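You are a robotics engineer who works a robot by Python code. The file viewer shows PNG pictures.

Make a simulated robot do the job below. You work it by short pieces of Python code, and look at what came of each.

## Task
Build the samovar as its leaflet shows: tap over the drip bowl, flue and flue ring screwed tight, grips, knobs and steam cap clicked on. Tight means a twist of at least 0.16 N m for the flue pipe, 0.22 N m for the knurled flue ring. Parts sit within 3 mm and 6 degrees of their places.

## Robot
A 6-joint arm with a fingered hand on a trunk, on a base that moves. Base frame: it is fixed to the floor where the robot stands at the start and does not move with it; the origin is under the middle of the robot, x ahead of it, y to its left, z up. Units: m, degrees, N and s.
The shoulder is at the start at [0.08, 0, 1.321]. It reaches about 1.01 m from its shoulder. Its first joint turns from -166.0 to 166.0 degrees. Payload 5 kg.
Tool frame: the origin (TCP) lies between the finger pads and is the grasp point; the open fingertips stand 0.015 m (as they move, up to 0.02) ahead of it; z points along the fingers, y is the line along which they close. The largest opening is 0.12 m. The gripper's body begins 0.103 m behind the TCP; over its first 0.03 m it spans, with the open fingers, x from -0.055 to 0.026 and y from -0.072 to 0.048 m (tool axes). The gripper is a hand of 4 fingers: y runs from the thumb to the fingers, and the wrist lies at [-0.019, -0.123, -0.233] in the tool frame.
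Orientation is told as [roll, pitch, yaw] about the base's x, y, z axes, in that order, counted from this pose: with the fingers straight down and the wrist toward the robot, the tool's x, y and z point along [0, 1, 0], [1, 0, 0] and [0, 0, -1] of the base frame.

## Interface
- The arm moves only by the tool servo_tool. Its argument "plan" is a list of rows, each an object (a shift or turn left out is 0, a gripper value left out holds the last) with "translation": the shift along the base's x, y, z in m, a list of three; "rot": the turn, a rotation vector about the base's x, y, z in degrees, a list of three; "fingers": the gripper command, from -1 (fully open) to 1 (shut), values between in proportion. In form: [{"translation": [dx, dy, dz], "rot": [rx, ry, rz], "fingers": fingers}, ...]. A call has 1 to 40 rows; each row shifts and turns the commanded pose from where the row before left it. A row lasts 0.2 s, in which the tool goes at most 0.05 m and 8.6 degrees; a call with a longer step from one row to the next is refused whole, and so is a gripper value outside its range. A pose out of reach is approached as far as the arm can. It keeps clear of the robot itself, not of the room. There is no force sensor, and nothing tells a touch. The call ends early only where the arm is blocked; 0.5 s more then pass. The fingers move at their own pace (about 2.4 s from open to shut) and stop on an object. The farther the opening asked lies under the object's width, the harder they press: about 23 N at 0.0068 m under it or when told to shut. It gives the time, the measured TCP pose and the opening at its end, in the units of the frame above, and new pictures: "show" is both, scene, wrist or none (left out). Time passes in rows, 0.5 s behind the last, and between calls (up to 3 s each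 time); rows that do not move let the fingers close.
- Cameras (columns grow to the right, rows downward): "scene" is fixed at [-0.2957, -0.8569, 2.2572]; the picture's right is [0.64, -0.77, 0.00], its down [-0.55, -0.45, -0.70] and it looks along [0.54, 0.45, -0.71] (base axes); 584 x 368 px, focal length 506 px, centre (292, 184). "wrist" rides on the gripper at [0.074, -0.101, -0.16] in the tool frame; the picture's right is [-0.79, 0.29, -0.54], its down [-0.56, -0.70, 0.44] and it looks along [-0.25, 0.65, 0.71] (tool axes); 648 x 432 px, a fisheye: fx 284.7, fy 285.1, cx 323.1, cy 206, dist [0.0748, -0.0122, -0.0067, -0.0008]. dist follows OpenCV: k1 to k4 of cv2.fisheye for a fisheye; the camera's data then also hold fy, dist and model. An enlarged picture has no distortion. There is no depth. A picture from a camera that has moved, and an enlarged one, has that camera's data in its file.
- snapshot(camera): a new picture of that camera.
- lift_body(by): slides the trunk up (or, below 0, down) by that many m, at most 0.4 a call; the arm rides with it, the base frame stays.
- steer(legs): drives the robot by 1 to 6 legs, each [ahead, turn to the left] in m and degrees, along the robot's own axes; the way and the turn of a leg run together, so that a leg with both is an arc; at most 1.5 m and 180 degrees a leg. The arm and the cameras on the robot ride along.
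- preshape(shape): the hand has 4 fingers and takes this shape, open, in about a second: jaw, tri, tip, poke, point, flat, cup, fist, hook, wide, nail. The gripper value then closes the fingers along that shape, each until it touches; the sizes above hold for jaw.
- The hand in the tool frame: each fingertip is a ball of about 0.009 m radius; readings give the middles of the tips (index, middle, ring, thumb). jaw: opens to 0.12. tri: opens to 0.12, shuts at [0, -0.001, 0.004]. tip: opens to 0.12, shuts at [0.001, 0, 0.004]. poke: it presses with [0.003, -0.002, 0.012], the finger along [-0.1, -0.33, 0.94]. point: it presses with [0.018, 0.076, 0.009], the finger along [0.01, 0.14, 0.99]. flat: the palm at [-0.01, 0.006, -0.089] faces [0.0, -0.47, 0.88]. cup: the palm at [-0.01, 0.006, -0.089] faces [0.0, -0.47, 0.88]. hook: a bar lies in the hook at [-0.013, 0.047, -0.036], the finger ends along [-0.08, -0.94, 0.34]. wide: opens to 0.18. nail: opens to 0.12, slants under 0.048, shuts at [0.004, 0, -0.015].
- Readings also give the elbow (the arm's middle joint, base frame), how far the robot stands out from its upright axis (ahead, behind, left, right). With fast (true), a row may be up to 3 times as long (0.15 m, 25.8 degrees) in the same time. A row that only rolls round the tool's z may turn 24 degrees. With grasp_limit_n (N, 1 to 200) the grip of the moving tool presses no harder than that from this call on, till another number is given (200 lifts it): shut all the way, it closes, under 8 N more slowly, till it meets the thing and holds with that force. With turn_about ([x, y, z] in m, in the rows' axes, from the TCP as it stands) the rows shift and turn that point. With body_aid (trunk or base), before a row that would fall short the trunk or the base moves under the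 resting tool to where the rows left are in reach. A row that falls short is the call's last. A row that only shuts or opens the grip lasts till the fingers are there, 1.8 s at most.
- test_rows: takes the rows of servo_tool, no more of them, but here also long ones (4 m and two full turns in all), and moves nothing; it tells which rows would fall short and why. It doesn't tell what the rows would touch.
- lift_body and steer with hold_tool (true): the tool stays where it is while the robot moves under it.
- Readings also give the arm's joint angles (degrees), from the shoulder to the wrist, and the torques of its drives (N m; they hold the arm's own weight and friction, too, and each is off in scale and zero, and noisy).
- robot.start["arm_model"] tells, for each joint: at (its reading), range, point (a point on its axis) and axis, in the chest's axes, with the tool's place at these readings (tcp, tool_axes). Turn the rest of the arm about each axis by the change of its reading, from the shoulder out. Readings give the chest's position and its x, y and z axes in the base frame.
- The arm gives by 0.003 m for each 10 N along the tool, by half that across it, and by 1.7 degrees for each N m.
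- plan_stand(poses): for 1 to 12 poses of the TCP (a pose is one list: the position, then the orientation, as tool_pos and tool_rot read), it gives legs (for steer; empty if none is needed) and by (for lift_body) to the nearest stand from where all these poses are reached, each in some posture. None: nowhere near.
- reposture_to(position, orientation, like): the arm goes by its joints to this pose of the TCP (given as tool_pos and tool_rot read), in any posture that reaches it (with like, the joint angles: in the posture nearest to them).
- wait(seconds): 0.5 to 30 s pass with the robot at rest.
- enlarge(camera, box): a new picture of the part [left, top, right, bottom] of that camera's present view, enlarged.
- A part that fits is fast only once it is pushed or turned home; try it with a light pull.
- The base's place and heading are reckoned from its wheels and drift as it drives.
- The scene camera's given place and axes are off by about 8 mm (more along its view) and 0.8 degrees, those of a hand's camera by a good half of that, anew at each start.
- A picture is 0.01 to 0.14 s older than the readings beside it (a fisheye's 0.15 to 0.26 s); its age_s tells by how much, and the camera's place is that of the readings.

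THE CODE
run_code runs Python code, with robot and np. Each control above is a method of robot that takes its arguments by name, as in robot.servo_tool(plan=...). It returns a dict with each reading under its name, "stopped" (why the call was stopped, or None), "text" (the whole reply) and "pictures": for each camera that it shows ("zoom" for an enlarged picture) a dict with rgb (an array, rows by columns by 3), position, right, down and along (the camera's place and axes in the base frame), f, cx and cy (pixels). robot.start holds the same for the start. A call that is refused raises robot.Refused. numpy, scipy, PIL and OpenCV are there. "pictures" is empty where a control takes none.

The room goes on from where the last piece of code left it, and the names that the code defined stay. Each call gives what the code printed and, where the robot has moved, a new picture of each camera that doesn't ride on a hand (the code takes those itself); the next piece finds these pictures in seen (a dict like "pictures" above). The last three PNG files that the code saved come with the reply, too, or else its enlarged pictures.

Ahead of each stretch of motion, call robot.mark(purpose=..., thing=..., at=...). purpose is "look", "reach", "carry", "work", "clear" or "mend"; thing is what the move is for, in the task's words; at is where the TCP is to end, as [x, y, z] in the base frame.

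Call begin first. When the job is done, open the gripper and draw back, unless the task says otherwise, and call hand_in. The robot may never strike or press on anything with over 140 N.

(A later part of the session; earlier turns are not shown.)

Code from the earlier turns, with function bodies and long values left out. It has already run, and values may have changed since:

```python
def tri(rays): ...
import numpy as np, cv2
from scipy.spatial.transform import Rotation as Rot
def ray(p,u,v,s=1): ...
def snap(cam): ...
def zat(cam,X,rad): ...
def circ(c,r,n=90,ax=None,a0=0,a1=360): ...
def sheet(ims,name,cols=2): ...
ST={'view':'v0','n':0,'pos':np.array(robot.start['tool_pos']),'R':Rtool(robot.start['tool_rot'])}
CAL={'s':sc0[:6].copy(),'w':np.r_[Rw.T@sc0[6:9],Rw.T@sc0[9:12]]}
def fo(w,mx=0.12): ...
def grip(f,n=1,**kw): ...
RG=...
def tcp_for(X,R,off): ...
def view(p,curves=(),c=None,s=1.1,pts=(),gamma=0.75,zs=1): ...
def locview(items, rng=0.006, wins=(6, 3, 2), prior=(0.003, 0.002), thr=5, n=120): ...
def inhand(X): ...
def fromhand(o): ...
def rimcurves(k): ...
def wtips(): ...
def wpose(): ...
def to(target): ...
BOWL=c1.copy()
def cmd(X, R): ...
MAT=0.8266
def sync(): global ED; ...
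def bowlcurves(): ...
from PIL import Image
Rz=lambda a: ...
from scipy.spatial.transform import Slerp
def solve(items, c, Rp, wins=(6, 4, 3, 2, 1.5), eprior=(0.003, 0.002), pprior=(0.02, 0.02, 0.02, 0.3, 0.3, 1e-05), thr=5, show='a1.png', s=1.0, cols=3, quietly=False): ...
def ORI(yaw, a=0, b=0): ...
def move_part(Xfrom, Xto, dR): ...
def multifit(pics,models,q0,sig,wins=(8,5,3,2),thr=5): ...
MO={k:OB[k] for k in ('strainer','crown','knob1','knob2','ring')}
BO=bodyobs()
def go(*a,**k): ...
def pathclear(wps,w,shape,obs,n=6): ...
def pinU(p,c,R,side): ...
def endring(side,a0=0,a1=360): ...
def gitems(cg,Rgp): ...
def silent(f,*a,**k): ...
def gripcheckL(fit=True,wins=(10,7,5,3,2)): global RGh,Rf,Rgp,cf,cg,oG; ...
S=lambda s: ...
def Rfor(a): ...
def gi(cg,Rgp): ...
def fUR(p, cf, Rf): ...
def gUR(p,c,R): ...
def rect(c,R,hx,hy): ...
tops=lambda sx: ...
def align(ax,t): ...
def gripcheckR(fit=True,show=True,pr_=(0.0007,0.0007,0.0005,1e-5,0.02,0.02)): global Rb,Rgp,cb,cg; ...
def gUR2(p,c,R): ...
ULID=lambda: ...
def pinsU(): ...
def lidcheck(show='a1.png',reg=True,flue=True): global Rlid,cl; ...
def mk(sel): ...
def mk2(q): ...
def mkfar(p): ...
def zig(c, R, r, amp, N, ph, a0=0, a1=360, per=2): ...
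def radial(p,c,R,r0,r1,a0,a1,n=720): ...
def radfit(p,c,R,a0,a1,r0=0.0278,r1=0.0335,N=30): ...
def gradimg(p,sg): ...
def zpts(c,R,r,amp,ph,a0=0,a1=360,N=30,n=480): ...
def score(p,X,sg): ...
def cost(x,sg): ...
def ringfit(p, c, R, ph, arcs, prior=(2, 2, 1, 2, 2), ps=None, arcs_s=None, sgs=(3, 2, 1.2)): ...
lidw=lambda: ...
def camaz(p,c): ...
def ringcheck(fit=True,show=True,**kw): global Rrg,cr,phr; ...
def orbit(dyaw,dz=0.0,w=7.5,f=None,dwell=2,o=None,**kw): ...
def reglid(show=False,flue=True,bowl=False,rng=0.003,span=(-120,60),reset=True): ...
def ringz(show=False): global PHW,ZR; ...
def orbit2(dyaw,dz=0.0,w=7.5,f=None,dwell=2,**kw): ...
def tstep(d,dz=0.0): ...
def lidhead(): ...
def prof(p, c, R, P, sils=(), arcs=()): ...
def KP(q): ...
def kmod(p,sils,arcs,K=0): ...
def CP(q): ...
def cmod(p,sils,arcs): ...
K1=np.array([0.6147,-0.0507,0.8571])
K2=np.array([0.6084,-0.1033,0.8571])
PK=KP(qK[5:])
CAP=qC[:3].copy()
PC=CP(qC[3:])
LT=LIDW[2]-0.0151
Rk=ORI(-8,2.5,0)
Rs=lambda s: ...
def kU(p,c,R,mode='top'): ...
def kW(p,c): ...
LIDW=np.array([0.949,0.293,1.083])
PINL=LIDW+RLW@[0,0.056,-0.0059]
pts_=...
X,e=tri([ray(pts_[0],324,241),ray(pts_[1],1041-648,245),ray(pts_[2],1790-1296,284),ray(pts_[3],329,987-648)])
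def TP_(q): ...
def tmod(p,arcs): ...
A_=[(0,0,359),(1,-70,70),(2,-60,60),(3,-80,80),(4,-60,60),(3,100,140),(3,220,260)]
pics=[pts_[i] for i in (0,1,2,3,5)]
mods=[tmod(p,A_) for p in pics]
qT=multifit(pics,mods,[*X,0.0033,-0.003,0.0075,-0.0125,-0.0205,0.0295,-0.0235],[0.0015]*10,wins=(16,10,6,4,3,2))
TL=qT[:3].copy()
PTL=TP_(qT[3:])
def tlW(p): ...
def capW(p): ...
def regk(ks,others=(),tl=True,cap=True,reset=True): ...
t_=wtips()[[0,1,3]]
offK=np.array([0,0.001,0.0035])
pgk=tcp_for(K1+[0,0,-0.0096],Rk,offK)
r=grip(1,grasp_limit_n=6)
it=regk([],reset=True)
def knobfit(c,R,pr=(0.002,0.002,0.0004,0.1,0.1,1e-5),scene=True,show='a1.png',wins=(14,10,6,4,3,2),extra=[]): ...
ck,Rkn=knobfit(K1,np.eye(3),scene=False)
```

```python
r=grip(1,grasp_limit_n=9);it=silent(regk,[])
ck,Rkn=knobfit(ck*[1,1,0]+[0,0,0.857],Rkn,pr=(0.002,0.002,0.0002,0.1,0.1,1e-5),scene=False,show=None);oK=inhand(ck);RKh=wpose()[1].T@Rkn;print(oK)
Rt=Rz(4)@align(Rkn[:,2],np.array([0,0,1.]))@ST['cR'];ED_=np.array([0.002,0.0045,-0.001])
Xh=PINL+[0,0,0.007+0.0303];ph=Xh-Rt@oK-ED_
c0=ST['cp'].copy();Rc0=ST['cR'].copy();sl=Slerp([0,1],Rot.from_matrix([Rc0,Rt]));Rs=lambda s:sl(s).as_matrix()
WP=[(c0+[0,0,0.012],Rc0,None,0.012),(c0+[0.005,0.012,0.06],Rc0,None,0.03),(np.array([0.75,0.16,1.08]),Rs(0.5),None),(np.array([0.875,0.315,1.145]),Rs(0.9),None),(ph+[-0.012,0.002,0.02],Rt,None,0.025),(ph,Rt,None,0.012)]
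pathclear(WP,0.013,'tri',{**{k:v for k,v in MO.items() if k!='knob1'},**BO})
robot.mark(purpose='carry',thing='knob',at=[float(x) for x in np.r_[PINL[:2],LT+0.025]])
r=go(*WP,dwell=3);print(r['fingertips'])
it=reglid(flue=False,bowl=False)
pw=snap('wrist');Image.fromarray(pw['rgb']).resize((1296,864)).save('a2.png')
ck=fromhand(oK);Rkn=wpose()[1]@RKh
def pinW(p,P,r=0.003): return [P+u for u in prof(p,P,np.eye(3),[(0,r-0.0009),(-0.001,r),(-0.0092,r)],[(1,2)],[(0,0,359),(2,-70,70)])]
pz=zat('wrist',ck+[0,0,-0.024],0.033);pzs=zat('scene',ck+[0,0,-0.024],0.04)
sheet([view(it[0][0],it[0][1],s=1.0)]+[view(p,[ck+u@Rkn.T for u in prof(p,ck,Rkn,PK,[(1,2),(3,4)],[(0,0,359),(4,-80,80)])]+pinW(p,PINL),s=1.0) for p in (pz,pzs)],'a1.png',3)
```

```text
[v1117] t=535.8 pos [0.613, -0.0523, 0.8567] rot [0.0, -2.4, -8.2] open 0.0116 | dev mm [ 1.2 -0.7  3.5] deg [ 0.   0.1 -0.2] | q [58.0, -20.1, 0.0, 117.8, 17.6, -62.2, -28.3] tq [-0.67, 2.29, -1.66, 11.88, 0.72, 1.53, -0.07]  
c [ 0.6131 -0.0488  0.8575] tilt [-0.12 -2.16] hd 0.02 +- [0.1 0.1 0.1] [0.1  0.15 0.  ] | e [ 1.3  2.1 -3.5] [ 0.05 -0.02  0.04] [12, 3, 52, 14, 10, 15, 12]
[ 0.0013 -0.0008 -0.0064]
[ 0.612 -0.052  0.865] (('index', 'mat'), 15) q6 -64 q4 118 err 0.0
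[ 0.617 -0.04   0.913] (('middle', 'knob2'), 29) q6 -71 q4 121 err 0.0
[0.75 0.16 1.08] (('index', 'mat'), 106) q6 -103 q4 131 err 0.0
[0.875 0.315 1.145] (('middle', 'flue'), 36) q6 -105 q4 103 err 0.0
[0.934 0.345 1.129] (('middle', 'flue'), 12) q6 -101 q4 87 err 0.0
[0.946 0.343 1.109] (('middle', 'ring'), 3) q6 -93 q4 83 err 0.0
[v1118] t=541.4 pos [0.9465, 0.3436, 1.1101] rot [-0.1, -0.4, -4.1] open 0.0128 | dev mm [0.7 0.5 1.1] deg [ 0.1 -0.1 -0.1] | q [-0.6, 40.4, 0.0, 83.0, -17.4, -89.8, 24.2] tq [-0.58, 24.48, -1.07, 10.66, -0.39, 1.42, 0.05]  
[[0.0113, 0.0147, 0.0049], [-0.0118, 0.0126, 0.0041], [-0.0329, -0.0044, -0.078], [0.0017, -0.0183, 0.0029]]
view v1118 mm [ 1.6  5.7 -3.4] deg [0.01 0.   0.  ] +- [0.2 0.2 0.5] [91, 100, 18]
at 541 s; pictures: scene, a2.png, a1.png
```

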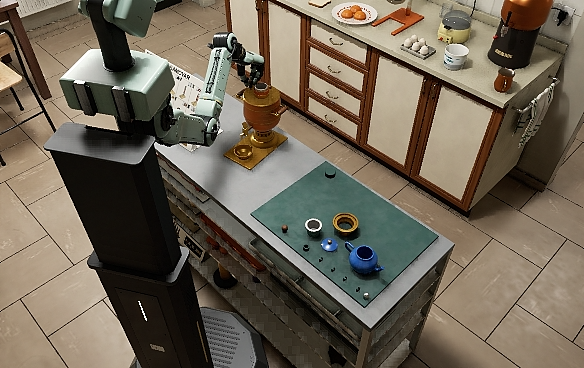

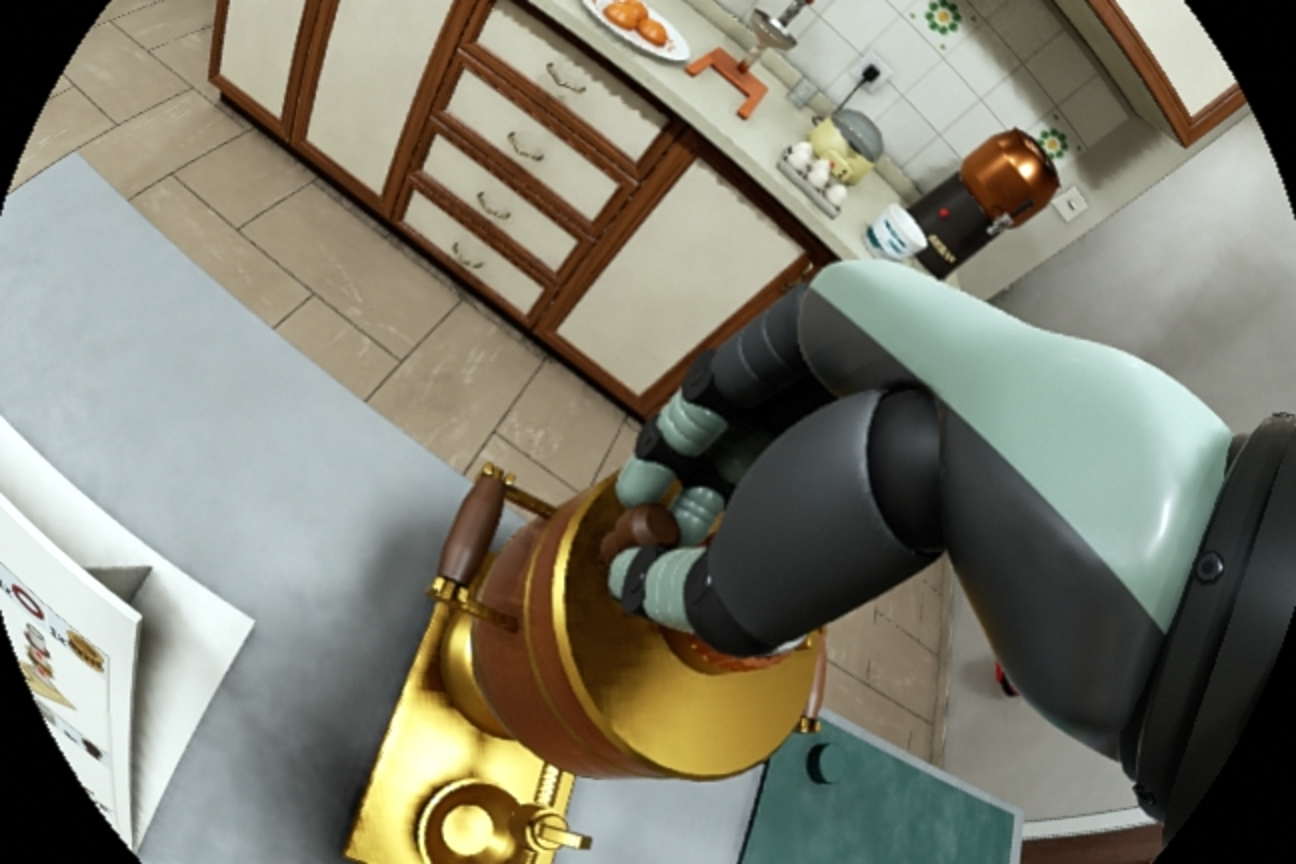

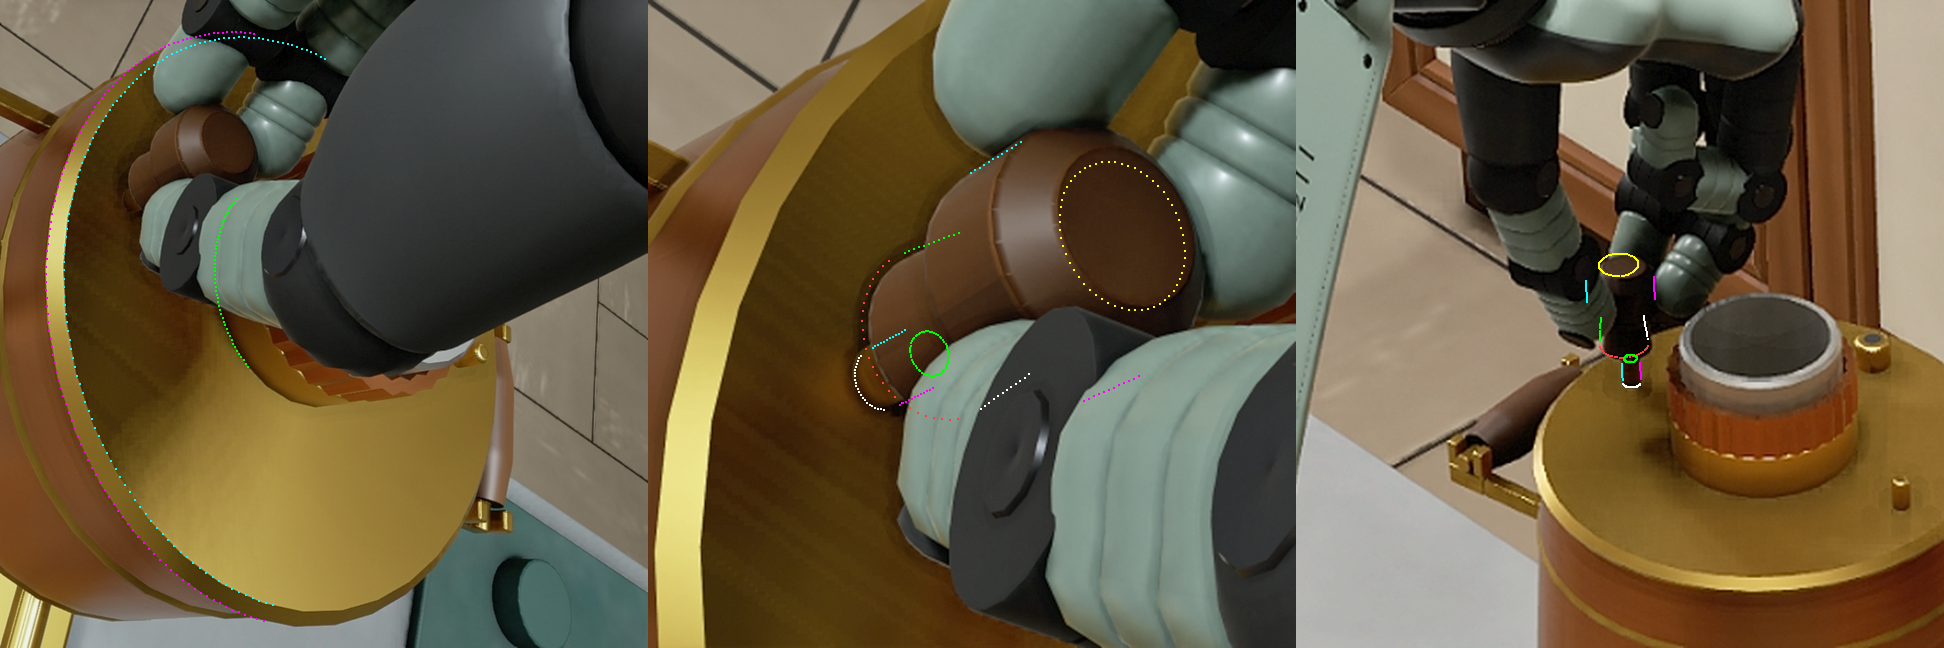

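```python
def regL(span=(-60,110),pin=None,bowl=True):
    CAL[ST['view']]=np.r_[0.0013,0.005,-0.0032,0,0,0]
    pL=zat('wrist',LIDW+[0,0,-0.015],0.09);a=camaz(pL,LIDW)
    it=[(pL,[circ(LIDW+[0,0,-0.0151],0.0721,120,a0=a+span[0],a1=a+span[1]),circ(LIDW+[0,0,-0.0182],0.0751,120,a0=a+span[0],a1=a+span[1])])]
    if bowl: it.append((zat('wrist',BOWL,0.055),bowlcurves()[1:]))
    silent(locview,it,rng=0.003)
    if pin is not None: p=zat('wrist',pin+[0,0,-0.008],0.012);it.append((p,[pinW(p,pin)[-1]]))
    locview(it,rng=0.0003,wins=(4,3,2),thr=3);return it
def knobfit2(c,R,pin,pr=(0.002,0.002,0.001,0.06,0.06,1e-5),show='a1.png',wins=(14,10,6,4,3,2),ssel=(0,1,2,3,4,5)):
    pz=zat('wrist',c+R[:,2]*-0.018,0.028);pzs=zat('scene',c+R[:,2]*-0.018,0.03)
    for k in range(2):
        Lw=prof(pz,c,R,PK,[(1,2),(3,4)],[(0,0,359),(1,-70,30),(1,110,160),(2,-80,10),(4,-80,0)]);Lw=[Lw[0],Lw[2][6:]]+Lw[4:]
        Ls=prof(pzs,c,R,PK,[(1,2),(3,4)],[(0,0,359),(4,-70,70)]);Ls=[Ls[i] for i in ssel]
        its=[(pz,Lw,[]),(pzs,Ls,[])]
        c,R=solve(its,c,R,wins=wins if k==0 else (4,3,2),eprior=(1e-6,1e-6),pprior=pr,thr=2,show=None,quietly=True)
    b=c-R[:,2]*0.0303;print('base-pin mm',((b-pin)*1e3).round(1),'gap to lid',round((b[2]-LT)*1e3,1),'tilt',np.degrees(R[:2,2]).round(2),'in hand',inhand(c))
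    if show: sheet([view(p,[c+u@R.T for u in L]+pinW(p,pin)[-1:],s=1.3,gamma=0.55) for p,L,_ in its],show,2)
    return c,R
it=regL(pin=PINL)
ck,Rkn=knobfit2(fromhand(oK),wpose()[1]@RKh,PINL,ssel=(1,3,4,5))
```

```text
view v1118 mm [ 1.6  5.6 -3.6] deg [-0.    0.07  0.02] +- [0.1 0.1 0.3] [119, 118, 72, 19]
base-pin mm [0.1 1.  4.2] gap to lid 13.4 tilt [1.55 1.06] in hand [ 0.001   0.0006 -0.0055]
at 541 s; pictures: a1.png
```

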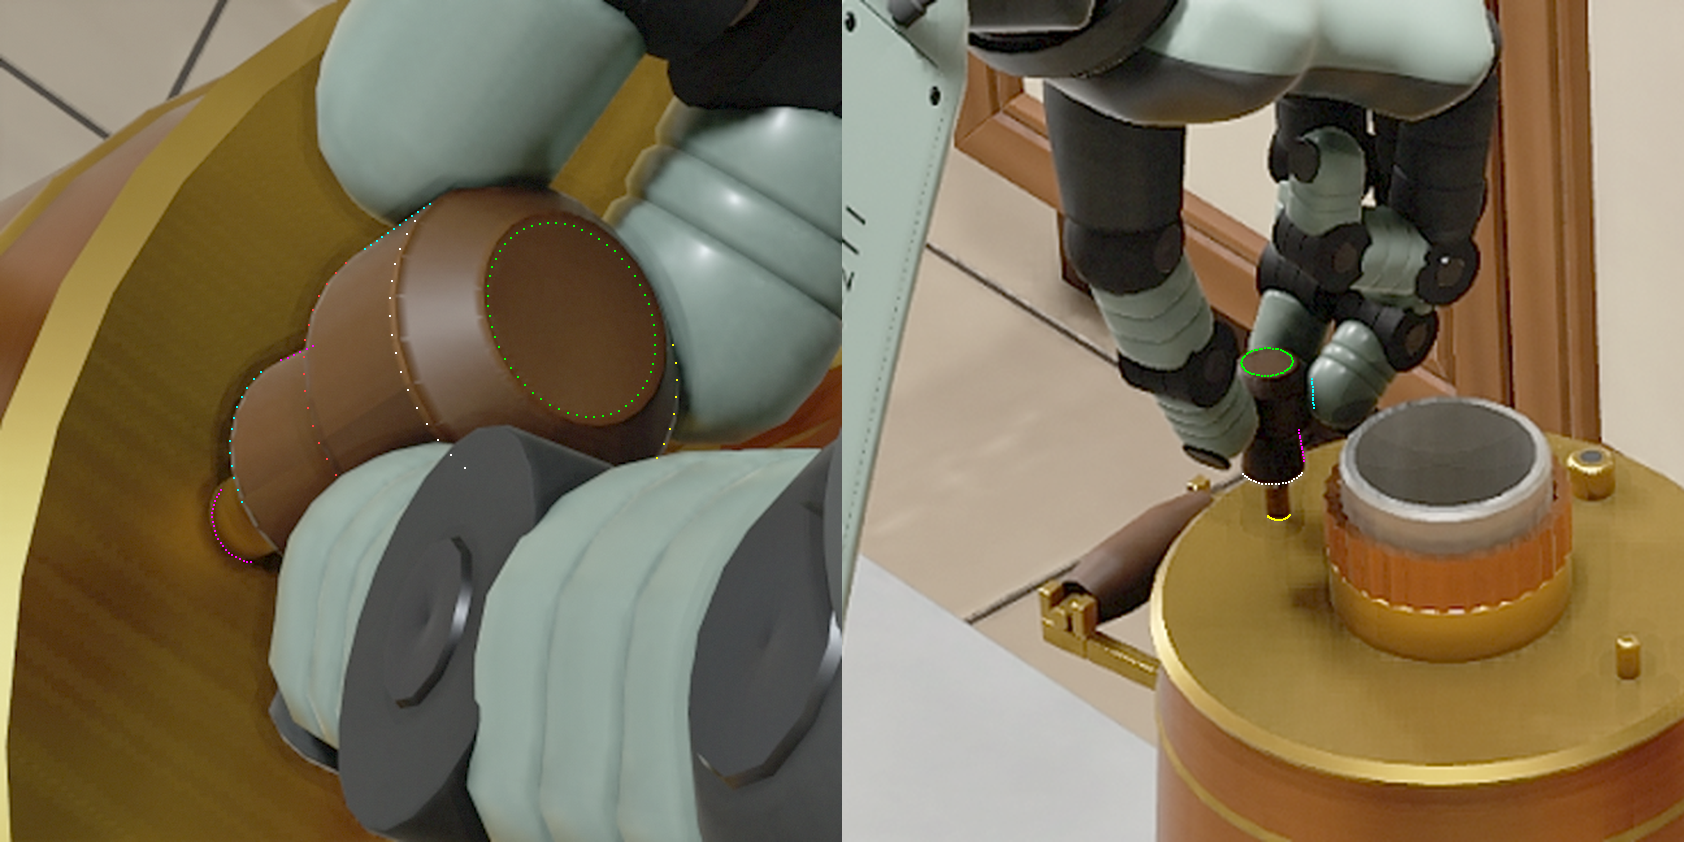

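```python
oK=inhand(ck);RKh=wpose()[1].T@Rkn
b=ck-Rkn[:,2]*0.0303
p1,R1=move_part(b,PINL+[0,0,0.002],align(Rkn[:,2],np.array([0,0,1.])))
r=go((p1,R1,None,0.0015),(p1+[0,0,-0.005],R1,None,0.0015),w=1.0,dwell=2)
it=silent(regL,pin=None)
ck,Rkn=knobfit2(fromhand(oK),wpose()[1]@RKh,PINL,ssel=(1,3,4,5))
```

```text
[v1119] t=543.7 pos [0.9466, 0.3416, 1.105] rot [0.8, -1.9, -4.1] open 0.0118 | dev mm [1.6 0.  3.2] deg [-0.2 -0.1 -0.1] | q [-0.5, 38.8, 0.0, 84.5, -17.4, -88.0, 24.5] tq [-0.12, 23.24, -0.87, 10.28, -0.24, 1.18, -0.03]  
base-pin mm [-0.  -0.2 -1.2] gap to lid 8.0 tilt [-0.15 -1.34] in hand [ 0.0006  0.0001 -0.0056]
at 544 s; pictures: scene, a1.png
```

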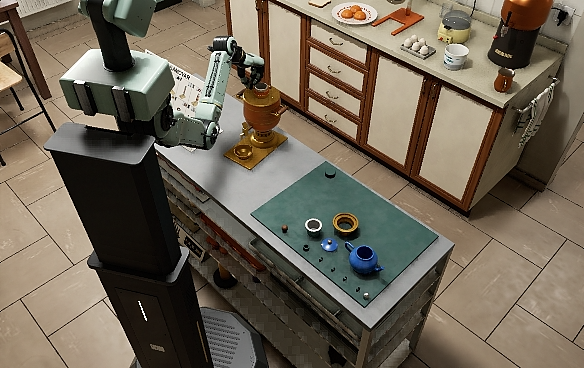

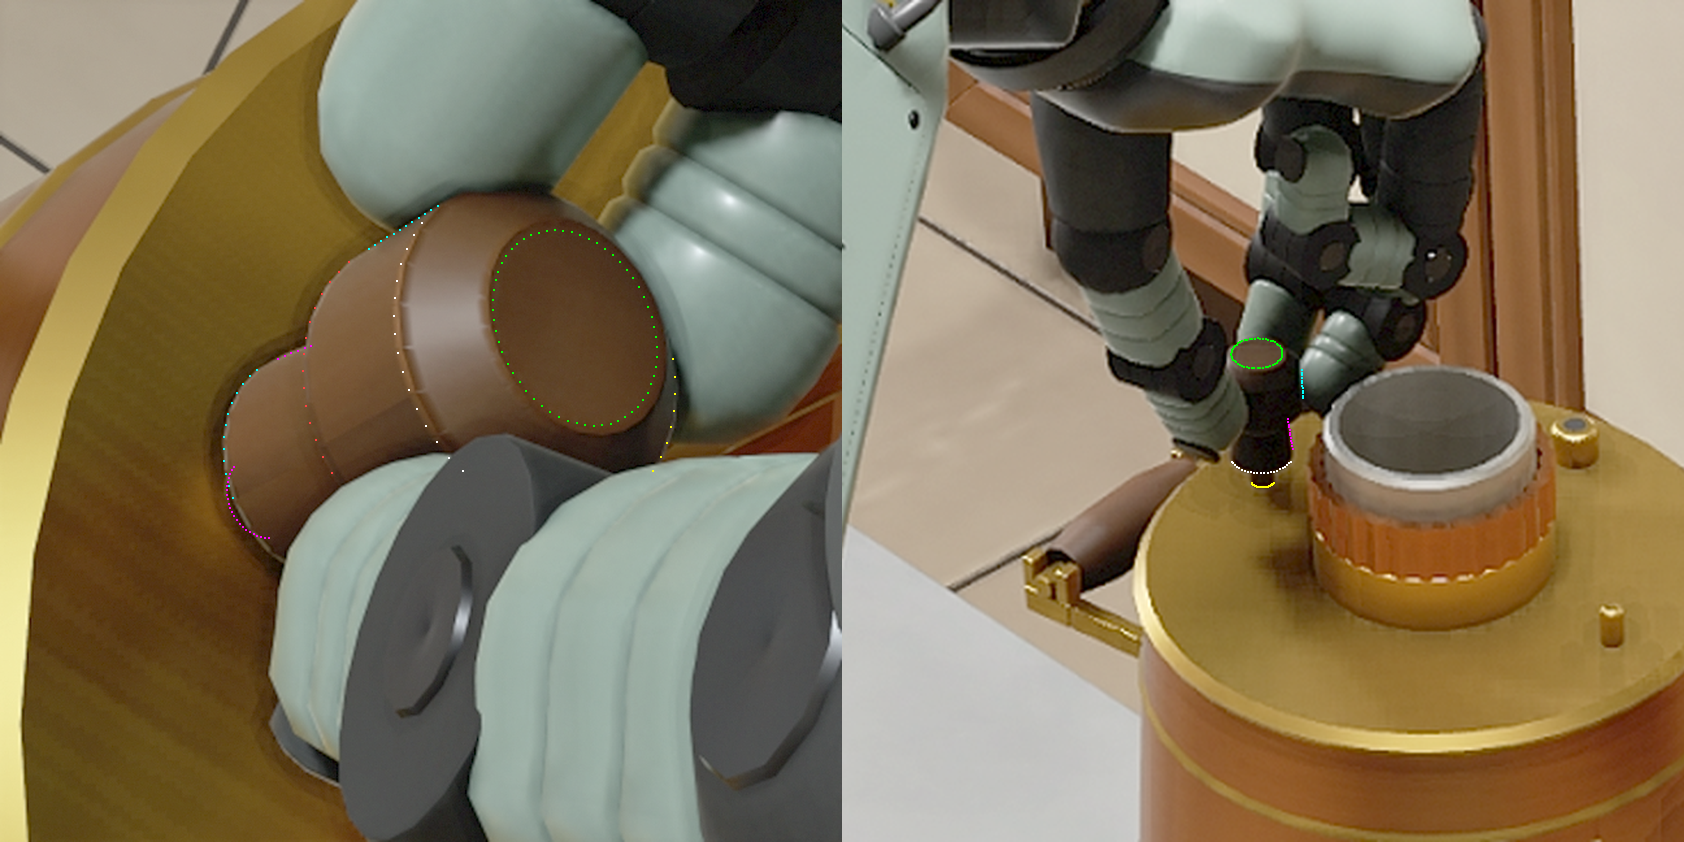

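```python
robot.mark(purpose='work',thing='knob',at=[float(x) for x in np.r_[PINL[:2],LT+0.025]])
r=go((ST['cp']+[0,0.0002,-0.008],ST['cR'],None,0.0015),dwell=2)
it=silent(regL,pin=None)
ck,Rkn=knobfit2(fromhand(oK),wpose()[1]@RKh,PINL,ssel=(1,3,4,5))
```

```text
[v1120] t=546.2 pos [0.9452, 0.3425, 1.0985] rot [0.7, -1.9, -4.1] open 0.0131 | dev mm [0.2 0.7 4.7] deg [-0.3 -0.1 -0.1] | q [-0.5, 38.3, 0.0, 84.2, -17.4, -87.2, 24.8] tq [-0.41, 23.05, -0.95, 10.11, -0.54, 1.14, 0.04]  
base-pin mm [-0.1  0.5 -7.8] gap to lid 1.4 tilt [-1.73 -2.64] in hand [ 0.0007 -0.0003 -0.0061]
at 546 s; pictures: scene, a1.png
```

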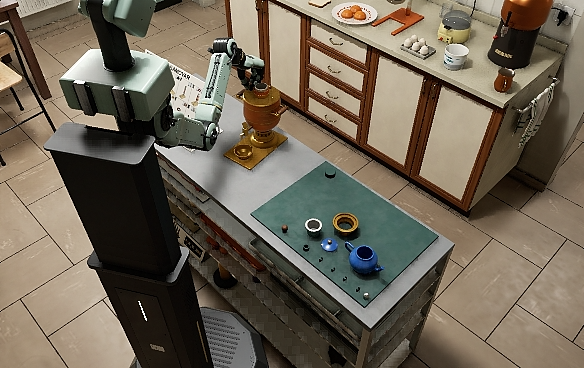

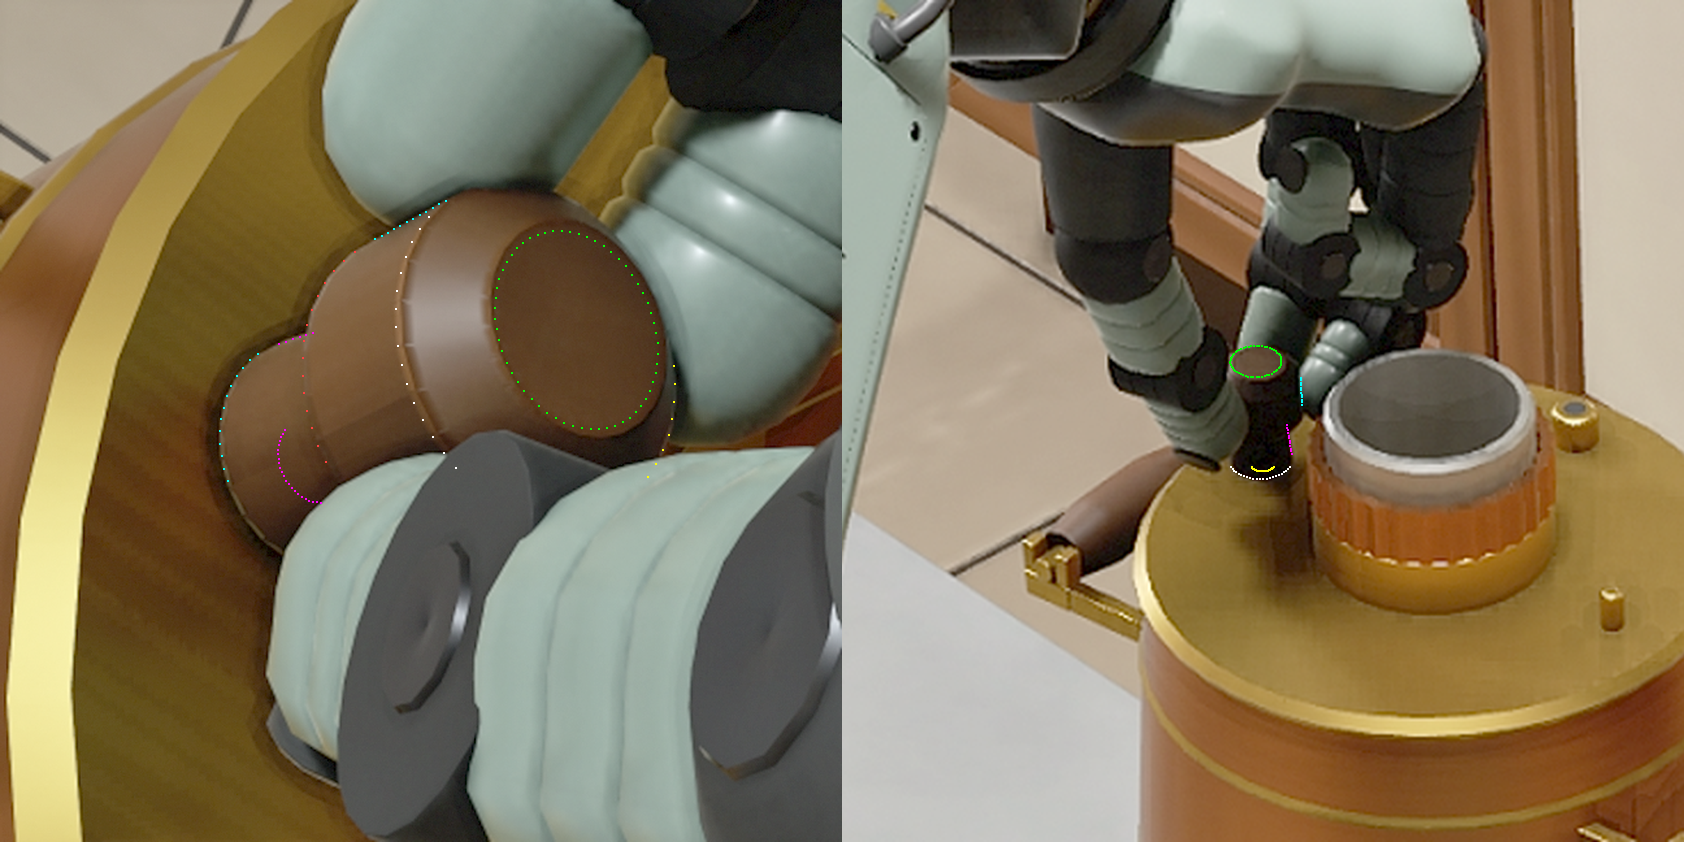

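```python
r=go((ST['cp']+[0.0007,0.0008,-0.0035],ST['cR'],None,0.001),dwell=2)
it=silent(regL,pin=None)
ck,Rkn=knobfit2(fromhand(oK),np.eye(3),PINL,ssel=(1,3,4,5));print(wpose()[0])
```

```text
[v1121] t=547.9 pos [0.9465, 0.3434, 1.0961] rot [0.7, -2.1, -4.1] open 0.0134 | dev mm [0.8 0.8 5.8] deg [-0.3 -0.3 -0.1] | q [-0.6, 38.2, 0.0, 83.8, -17.6, -86.8, 25.0] tq [0.02, 20.52, -1.49, 8.66, -0.4, 0.45, -0.11]  
base-pin mm [ 0.3  0.2 -9.1] gap to lid 0.1 tilt [-1.1   0.63] in hand [ 0.0011  0.0001 -0.0063]
[0.9467 0.3485 1.092 ]
at 548 s; pictures: scene, a1.png
```

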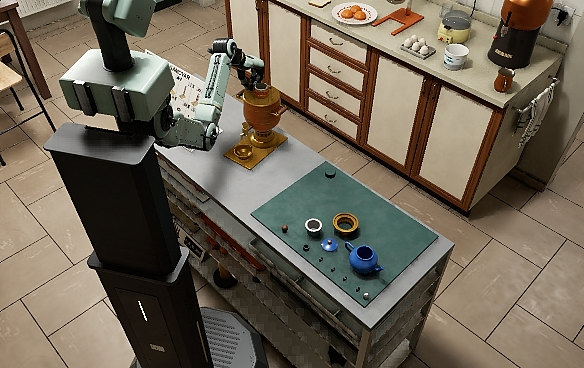

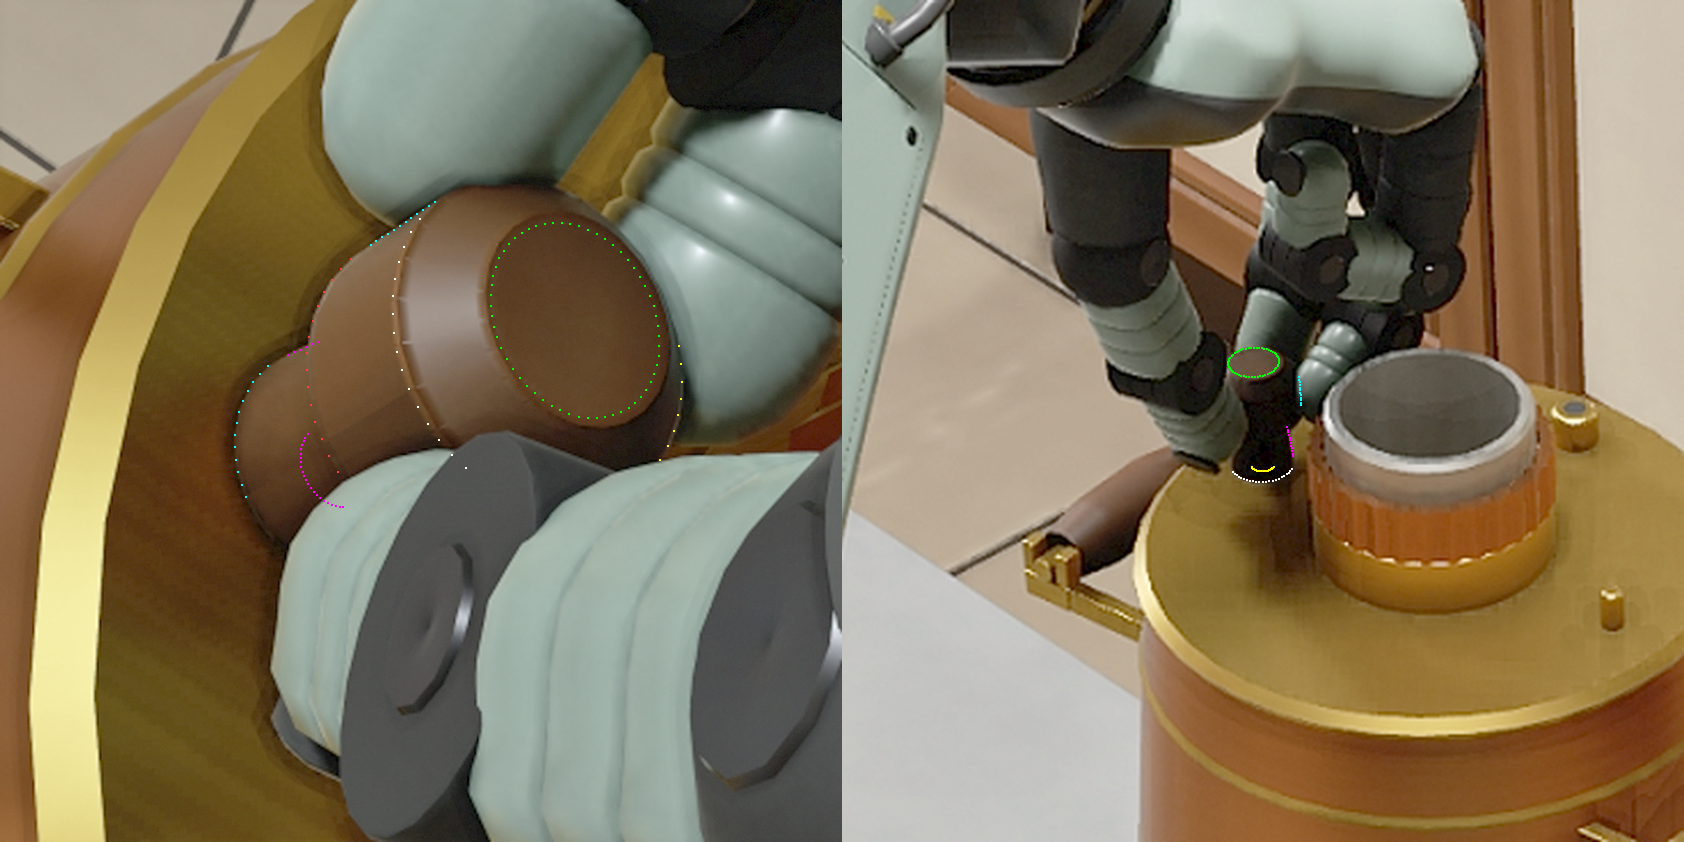

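```python
r=go((ST['cp']+[0,0,-0.0012],ST['cR'],None,0.001),dwell=1)
r=go((ST['cp']+[0,0,0.0056],ST['cR'],None,0.0015),dwell=2)
it=silent(regL,pin=None)
ck,Rkn=knobfit2(fromhand(oK)*[1,1,0]+[0,0,LT+0.031],np.eye(3),PINL,ssel=(1,3,4,5),pr=(0.002,0.002,0.003,0.06,0.06,1e-5));print(wpose()[0],wpose()[0]-ST['cp'])
```

```text
[v1122] t=549.0 pos [0.9466, 0.3434, 1.096] rot [0.7, -2.1, -4.1] open 0.0135 | dev mm [0.9 0.8 6.9] deg [-0.3 -0.3 -0.1] | q [-0.6, 38.2, 0.0, 83.8, -17.6, -86.7, 25.0] tq [-0.87, 19.81, -0.79, 8.71, -0.14, 0.29, -0.05]  
[v1123] t=550.7 pos [0.9463, 0.3432, 1.0965] rot [0.6, -2.0, -4.1] open 0.0129 | dev mm [0.6 0.6 1.8] deg [-0.4 -0.2 -0.1] | q [-0.5, 38.3, 0.0, 83.9, -17.4, -87.1, 24.8] tq [1.65, 24.0, -0.44, 11.81, -0.98, 1.69, -0.03]  
base-pin mm [ 0.3  0.3 -9.1] gap to lid 0.1 tilt [-0.47  0.02] in hand [ 0.001   0.0002 -0.0058]
[0.947  0.3483 1.0925] [ 0.0012  0.0057 -0.0023]
at 551 s; pictures: scene, a1.png
```

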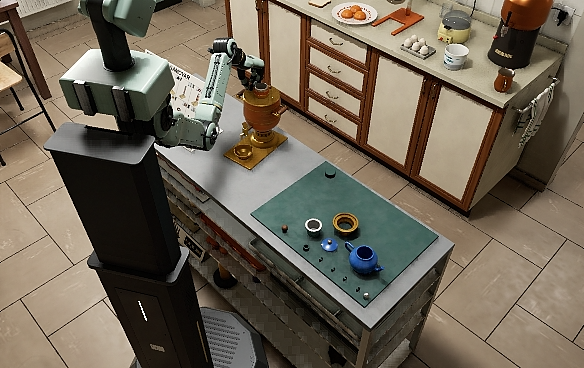

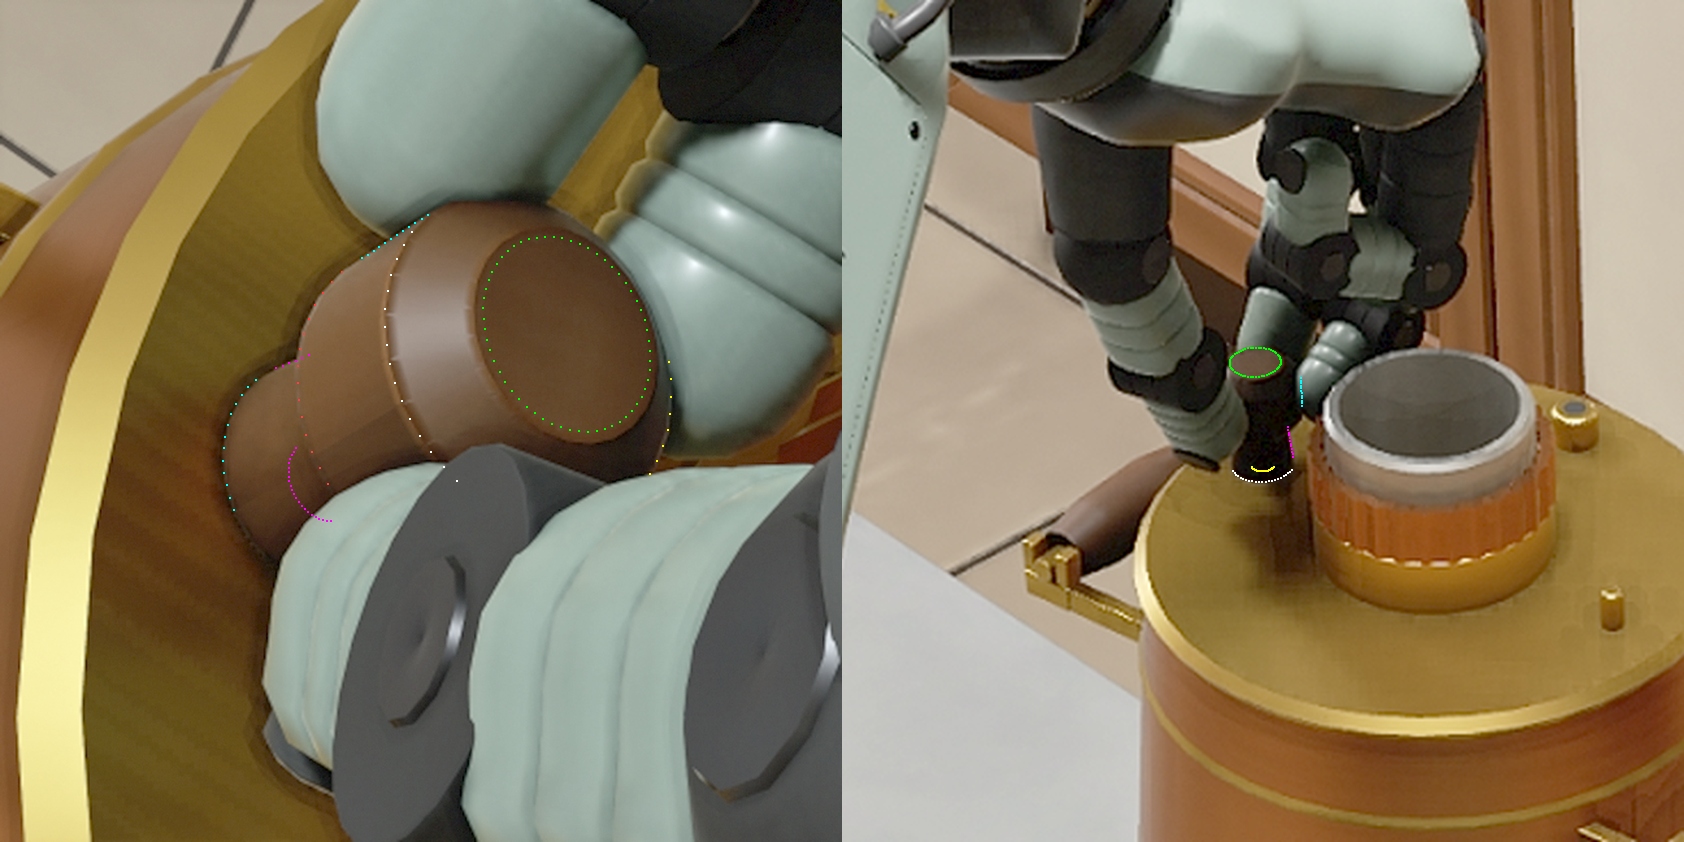

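```python
r=go((ST['cp']+[0,0,0.0016],ST['cR'],None,0.001),dwell=2)
it=silent(regL,pin=None)
ck,Rkn=knobfit2(fromhand(oK)*[1,1,0]+[0,0,LT+0.031],np.eye(3),PINL,ssel=(1,3,4,5),pr=(0.002,0.002,0.003,0.06,0.06,1e-5),show=None);print(wpose()[0],wpose()[0]-ST['cp'])
```

```text
[v1124] t=552.0 pos [0.9463, 0.3435, 1.0968] rot [0.6, -2.0, -4.1] open 0.013 | dev mm [0.6 0.9 0.5] deg [-0.4 -0.2 -0.1] | q [-0.6, 38.4, 0.0, 83.9, -17.5, -87.2, 24.9] tq [0.01, 27.48, -1.8, 12.46, -0.65, 2.38, 0.01]  
base-pin mm [ 0.2  0.3 -9.1] gap to lid 0.1 tilt [-0.29  0.09] in hand [ 0.0009  0.0002 -0.0054]
[0.947  0.3485 1.0929] [ 0.0013  0.0059 -0.0035]
at 552 s; pictures: scene, 1592_zoom.png, 1593_zoom.png, 1594_zoom.png
```

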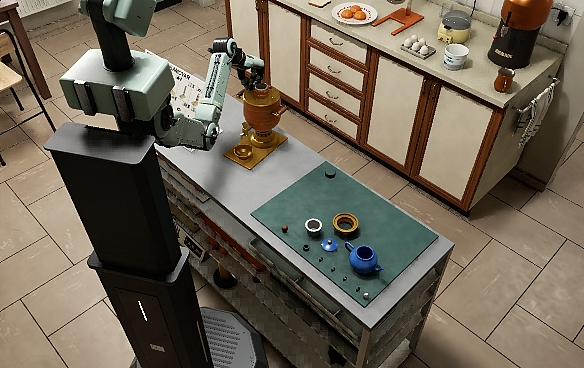

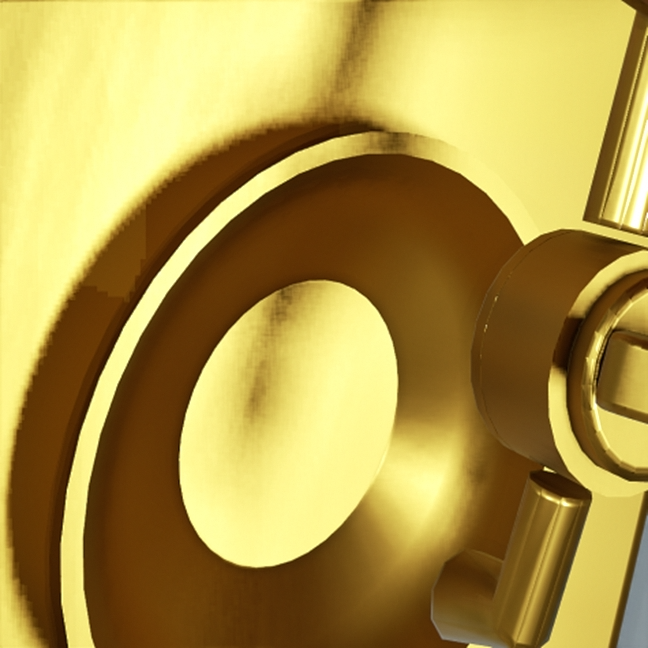

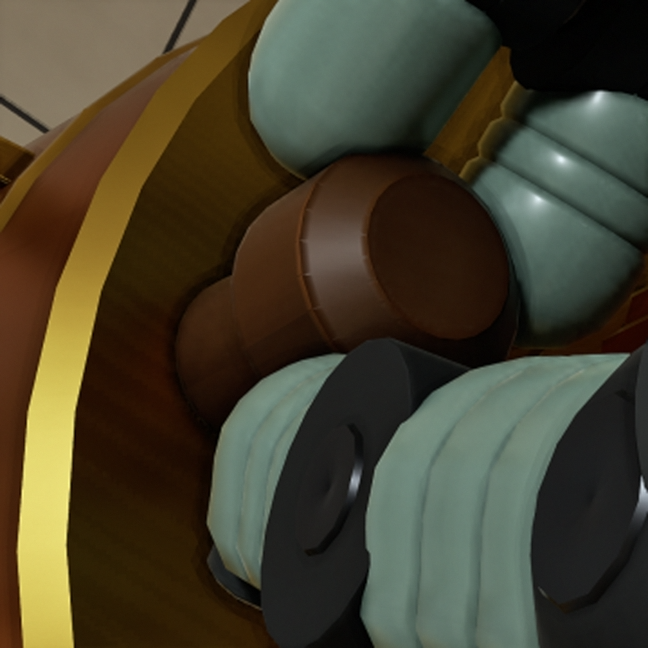

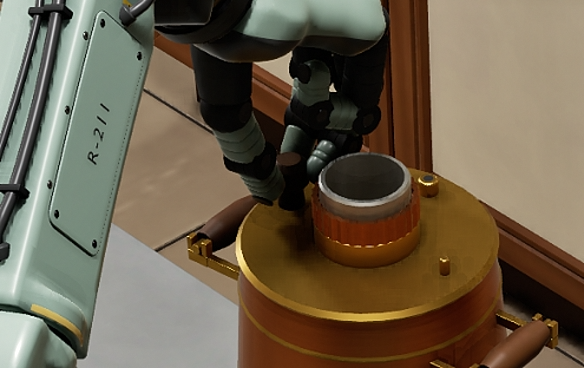

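```python
robot.mark(purpose='clear',thing='knob',at=[float(x) for x in wpose()[0]+[0,0,0.04]])
r=go((ST['cp']+[0,0,-0.002],ST['cR'],None,0.003),dwell=0)
r=grip(fo(0.035))
MO.pop('knob1',None);BO['knobL']=(PINL[0],PINL[1],0.011,LT,LT+0.0303)
Rk=ORI(-14,2.5,0);ED=np.array([0.0016,0.0012,-0.001]);pgk=tcp_for(K2+[0,0,-0.0096],Rk,offK);ph=cmd(pgk+[0,0,0.026],Rk)
c0=ST['cp'].copy();Rc0=ST['cR'].copy();sl=Slerp([0,1],Rot.from_matrix([Rc0,Rk]));Rs=lambda s:sl(s).as_matrix()
WP=[(c0+[0,0,0.026],Rc0,None,0.016),(c0+[-0.015,0,0.048],Rc0,None,0.03),(np.array([0.865,0.30,1.145]),Rs(0.2),None),(np.array([0.68,0.02,1.0]),Rs(0.8),None),(ph+[0.005,0.01,0.028],Rk,None,0.035),(ph,Rk,None,0.018)]
pathclear(WP,0.035,'tri',{**MO,**BO})
robot.mark(purpose='reach',thing='knob',at=[float(x) for x in pgk])
r=go(*WP,dwell=3)
it=regk([K2]);sync()
sheet([view(p,c,s=1.0,pts=wtips()) for p,c in it],'a1.png',3)
```

```text
[v1125] t=552.8 pos [0.9467, 0.3434, 1.0966] rot [0.6, -2.0, -4.1] open 0.0129 | dev mm [1.  0.8 2.3] deg [-0.4 -0.2 -0.1] | q [-0.5, 38.4, 0.0, 83.8, -17.5, -87.0, 24.8] tq [1.18, 25.95, -0.43, 11.81, -0.72, 2.36, 0.13]  
[v1126] t=554.4 pos [0.9467, 0.3417, 1.0968] rot [0.6, -2.0, -4.1] open 0.035 | dev mm [ 1.  -0.9  2.5] deg [-0.4 -0.2 -0.1] | q [-0.4, 38.4, 0.0, 83.7, -17.4, -86.9, 24.8] tq [-0.5, 24.06, -0.37, 11.58, -0.33, 1.47, 0.16]  
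[0.946 0.343 1.12 ] (('middle', 'ring'), 6) q6 -90 q4 85 err 0.0
[0.931 0.343 1.142] (('middle', 'flue'), 12) q6 -94 q4 87 err 0.0
[0.865 0.3   1.145] (('middle', 'flue'), 21) q6 -103 q4 94 err 0.0
[0.68 0.02 1.  ] (('index', 'lid'), 41) q6 -103 q4 116 err 0.0
[ 0.611 -0.094  0.906] (('thumb', 'knob2'), 38) q6 -82 q4 124 err 0.0
[ 0.606 -0.104  0.878] (('thumb', 'knob2'), 14) q6 -70 q4 119 err 0.0
[v1127] t=559.9 pos [0.6058, -0.1048, 0.8793] rot [0.1, -2.6, -14.2] open 0.0353 | dev mm [ 0.1 -0.6  1.4] deg [ 0.1 -0.1 -0.2] | q [66.3, -17.3, 0.0, 119.7, 18.7, -67.2, -29.2] tq [-0.55, 2.77, -0.77, 12.18, 0.76, 1.5, -0.02]  
view v1127 mm [ 1.1  1.9 -3. ] deg [0.   0.01 0.1 ] +- [0.2 0.2 0.4] [12, 2, 37, 10, 20, 5, 9, 0, 0, 0, 0, 0, 1, 0, 2, 0, 9, 11, 48, 19, 20]
ED [ 0.7  1.7 -3. ]
at 560 s; pictures: scene, a1.png
```

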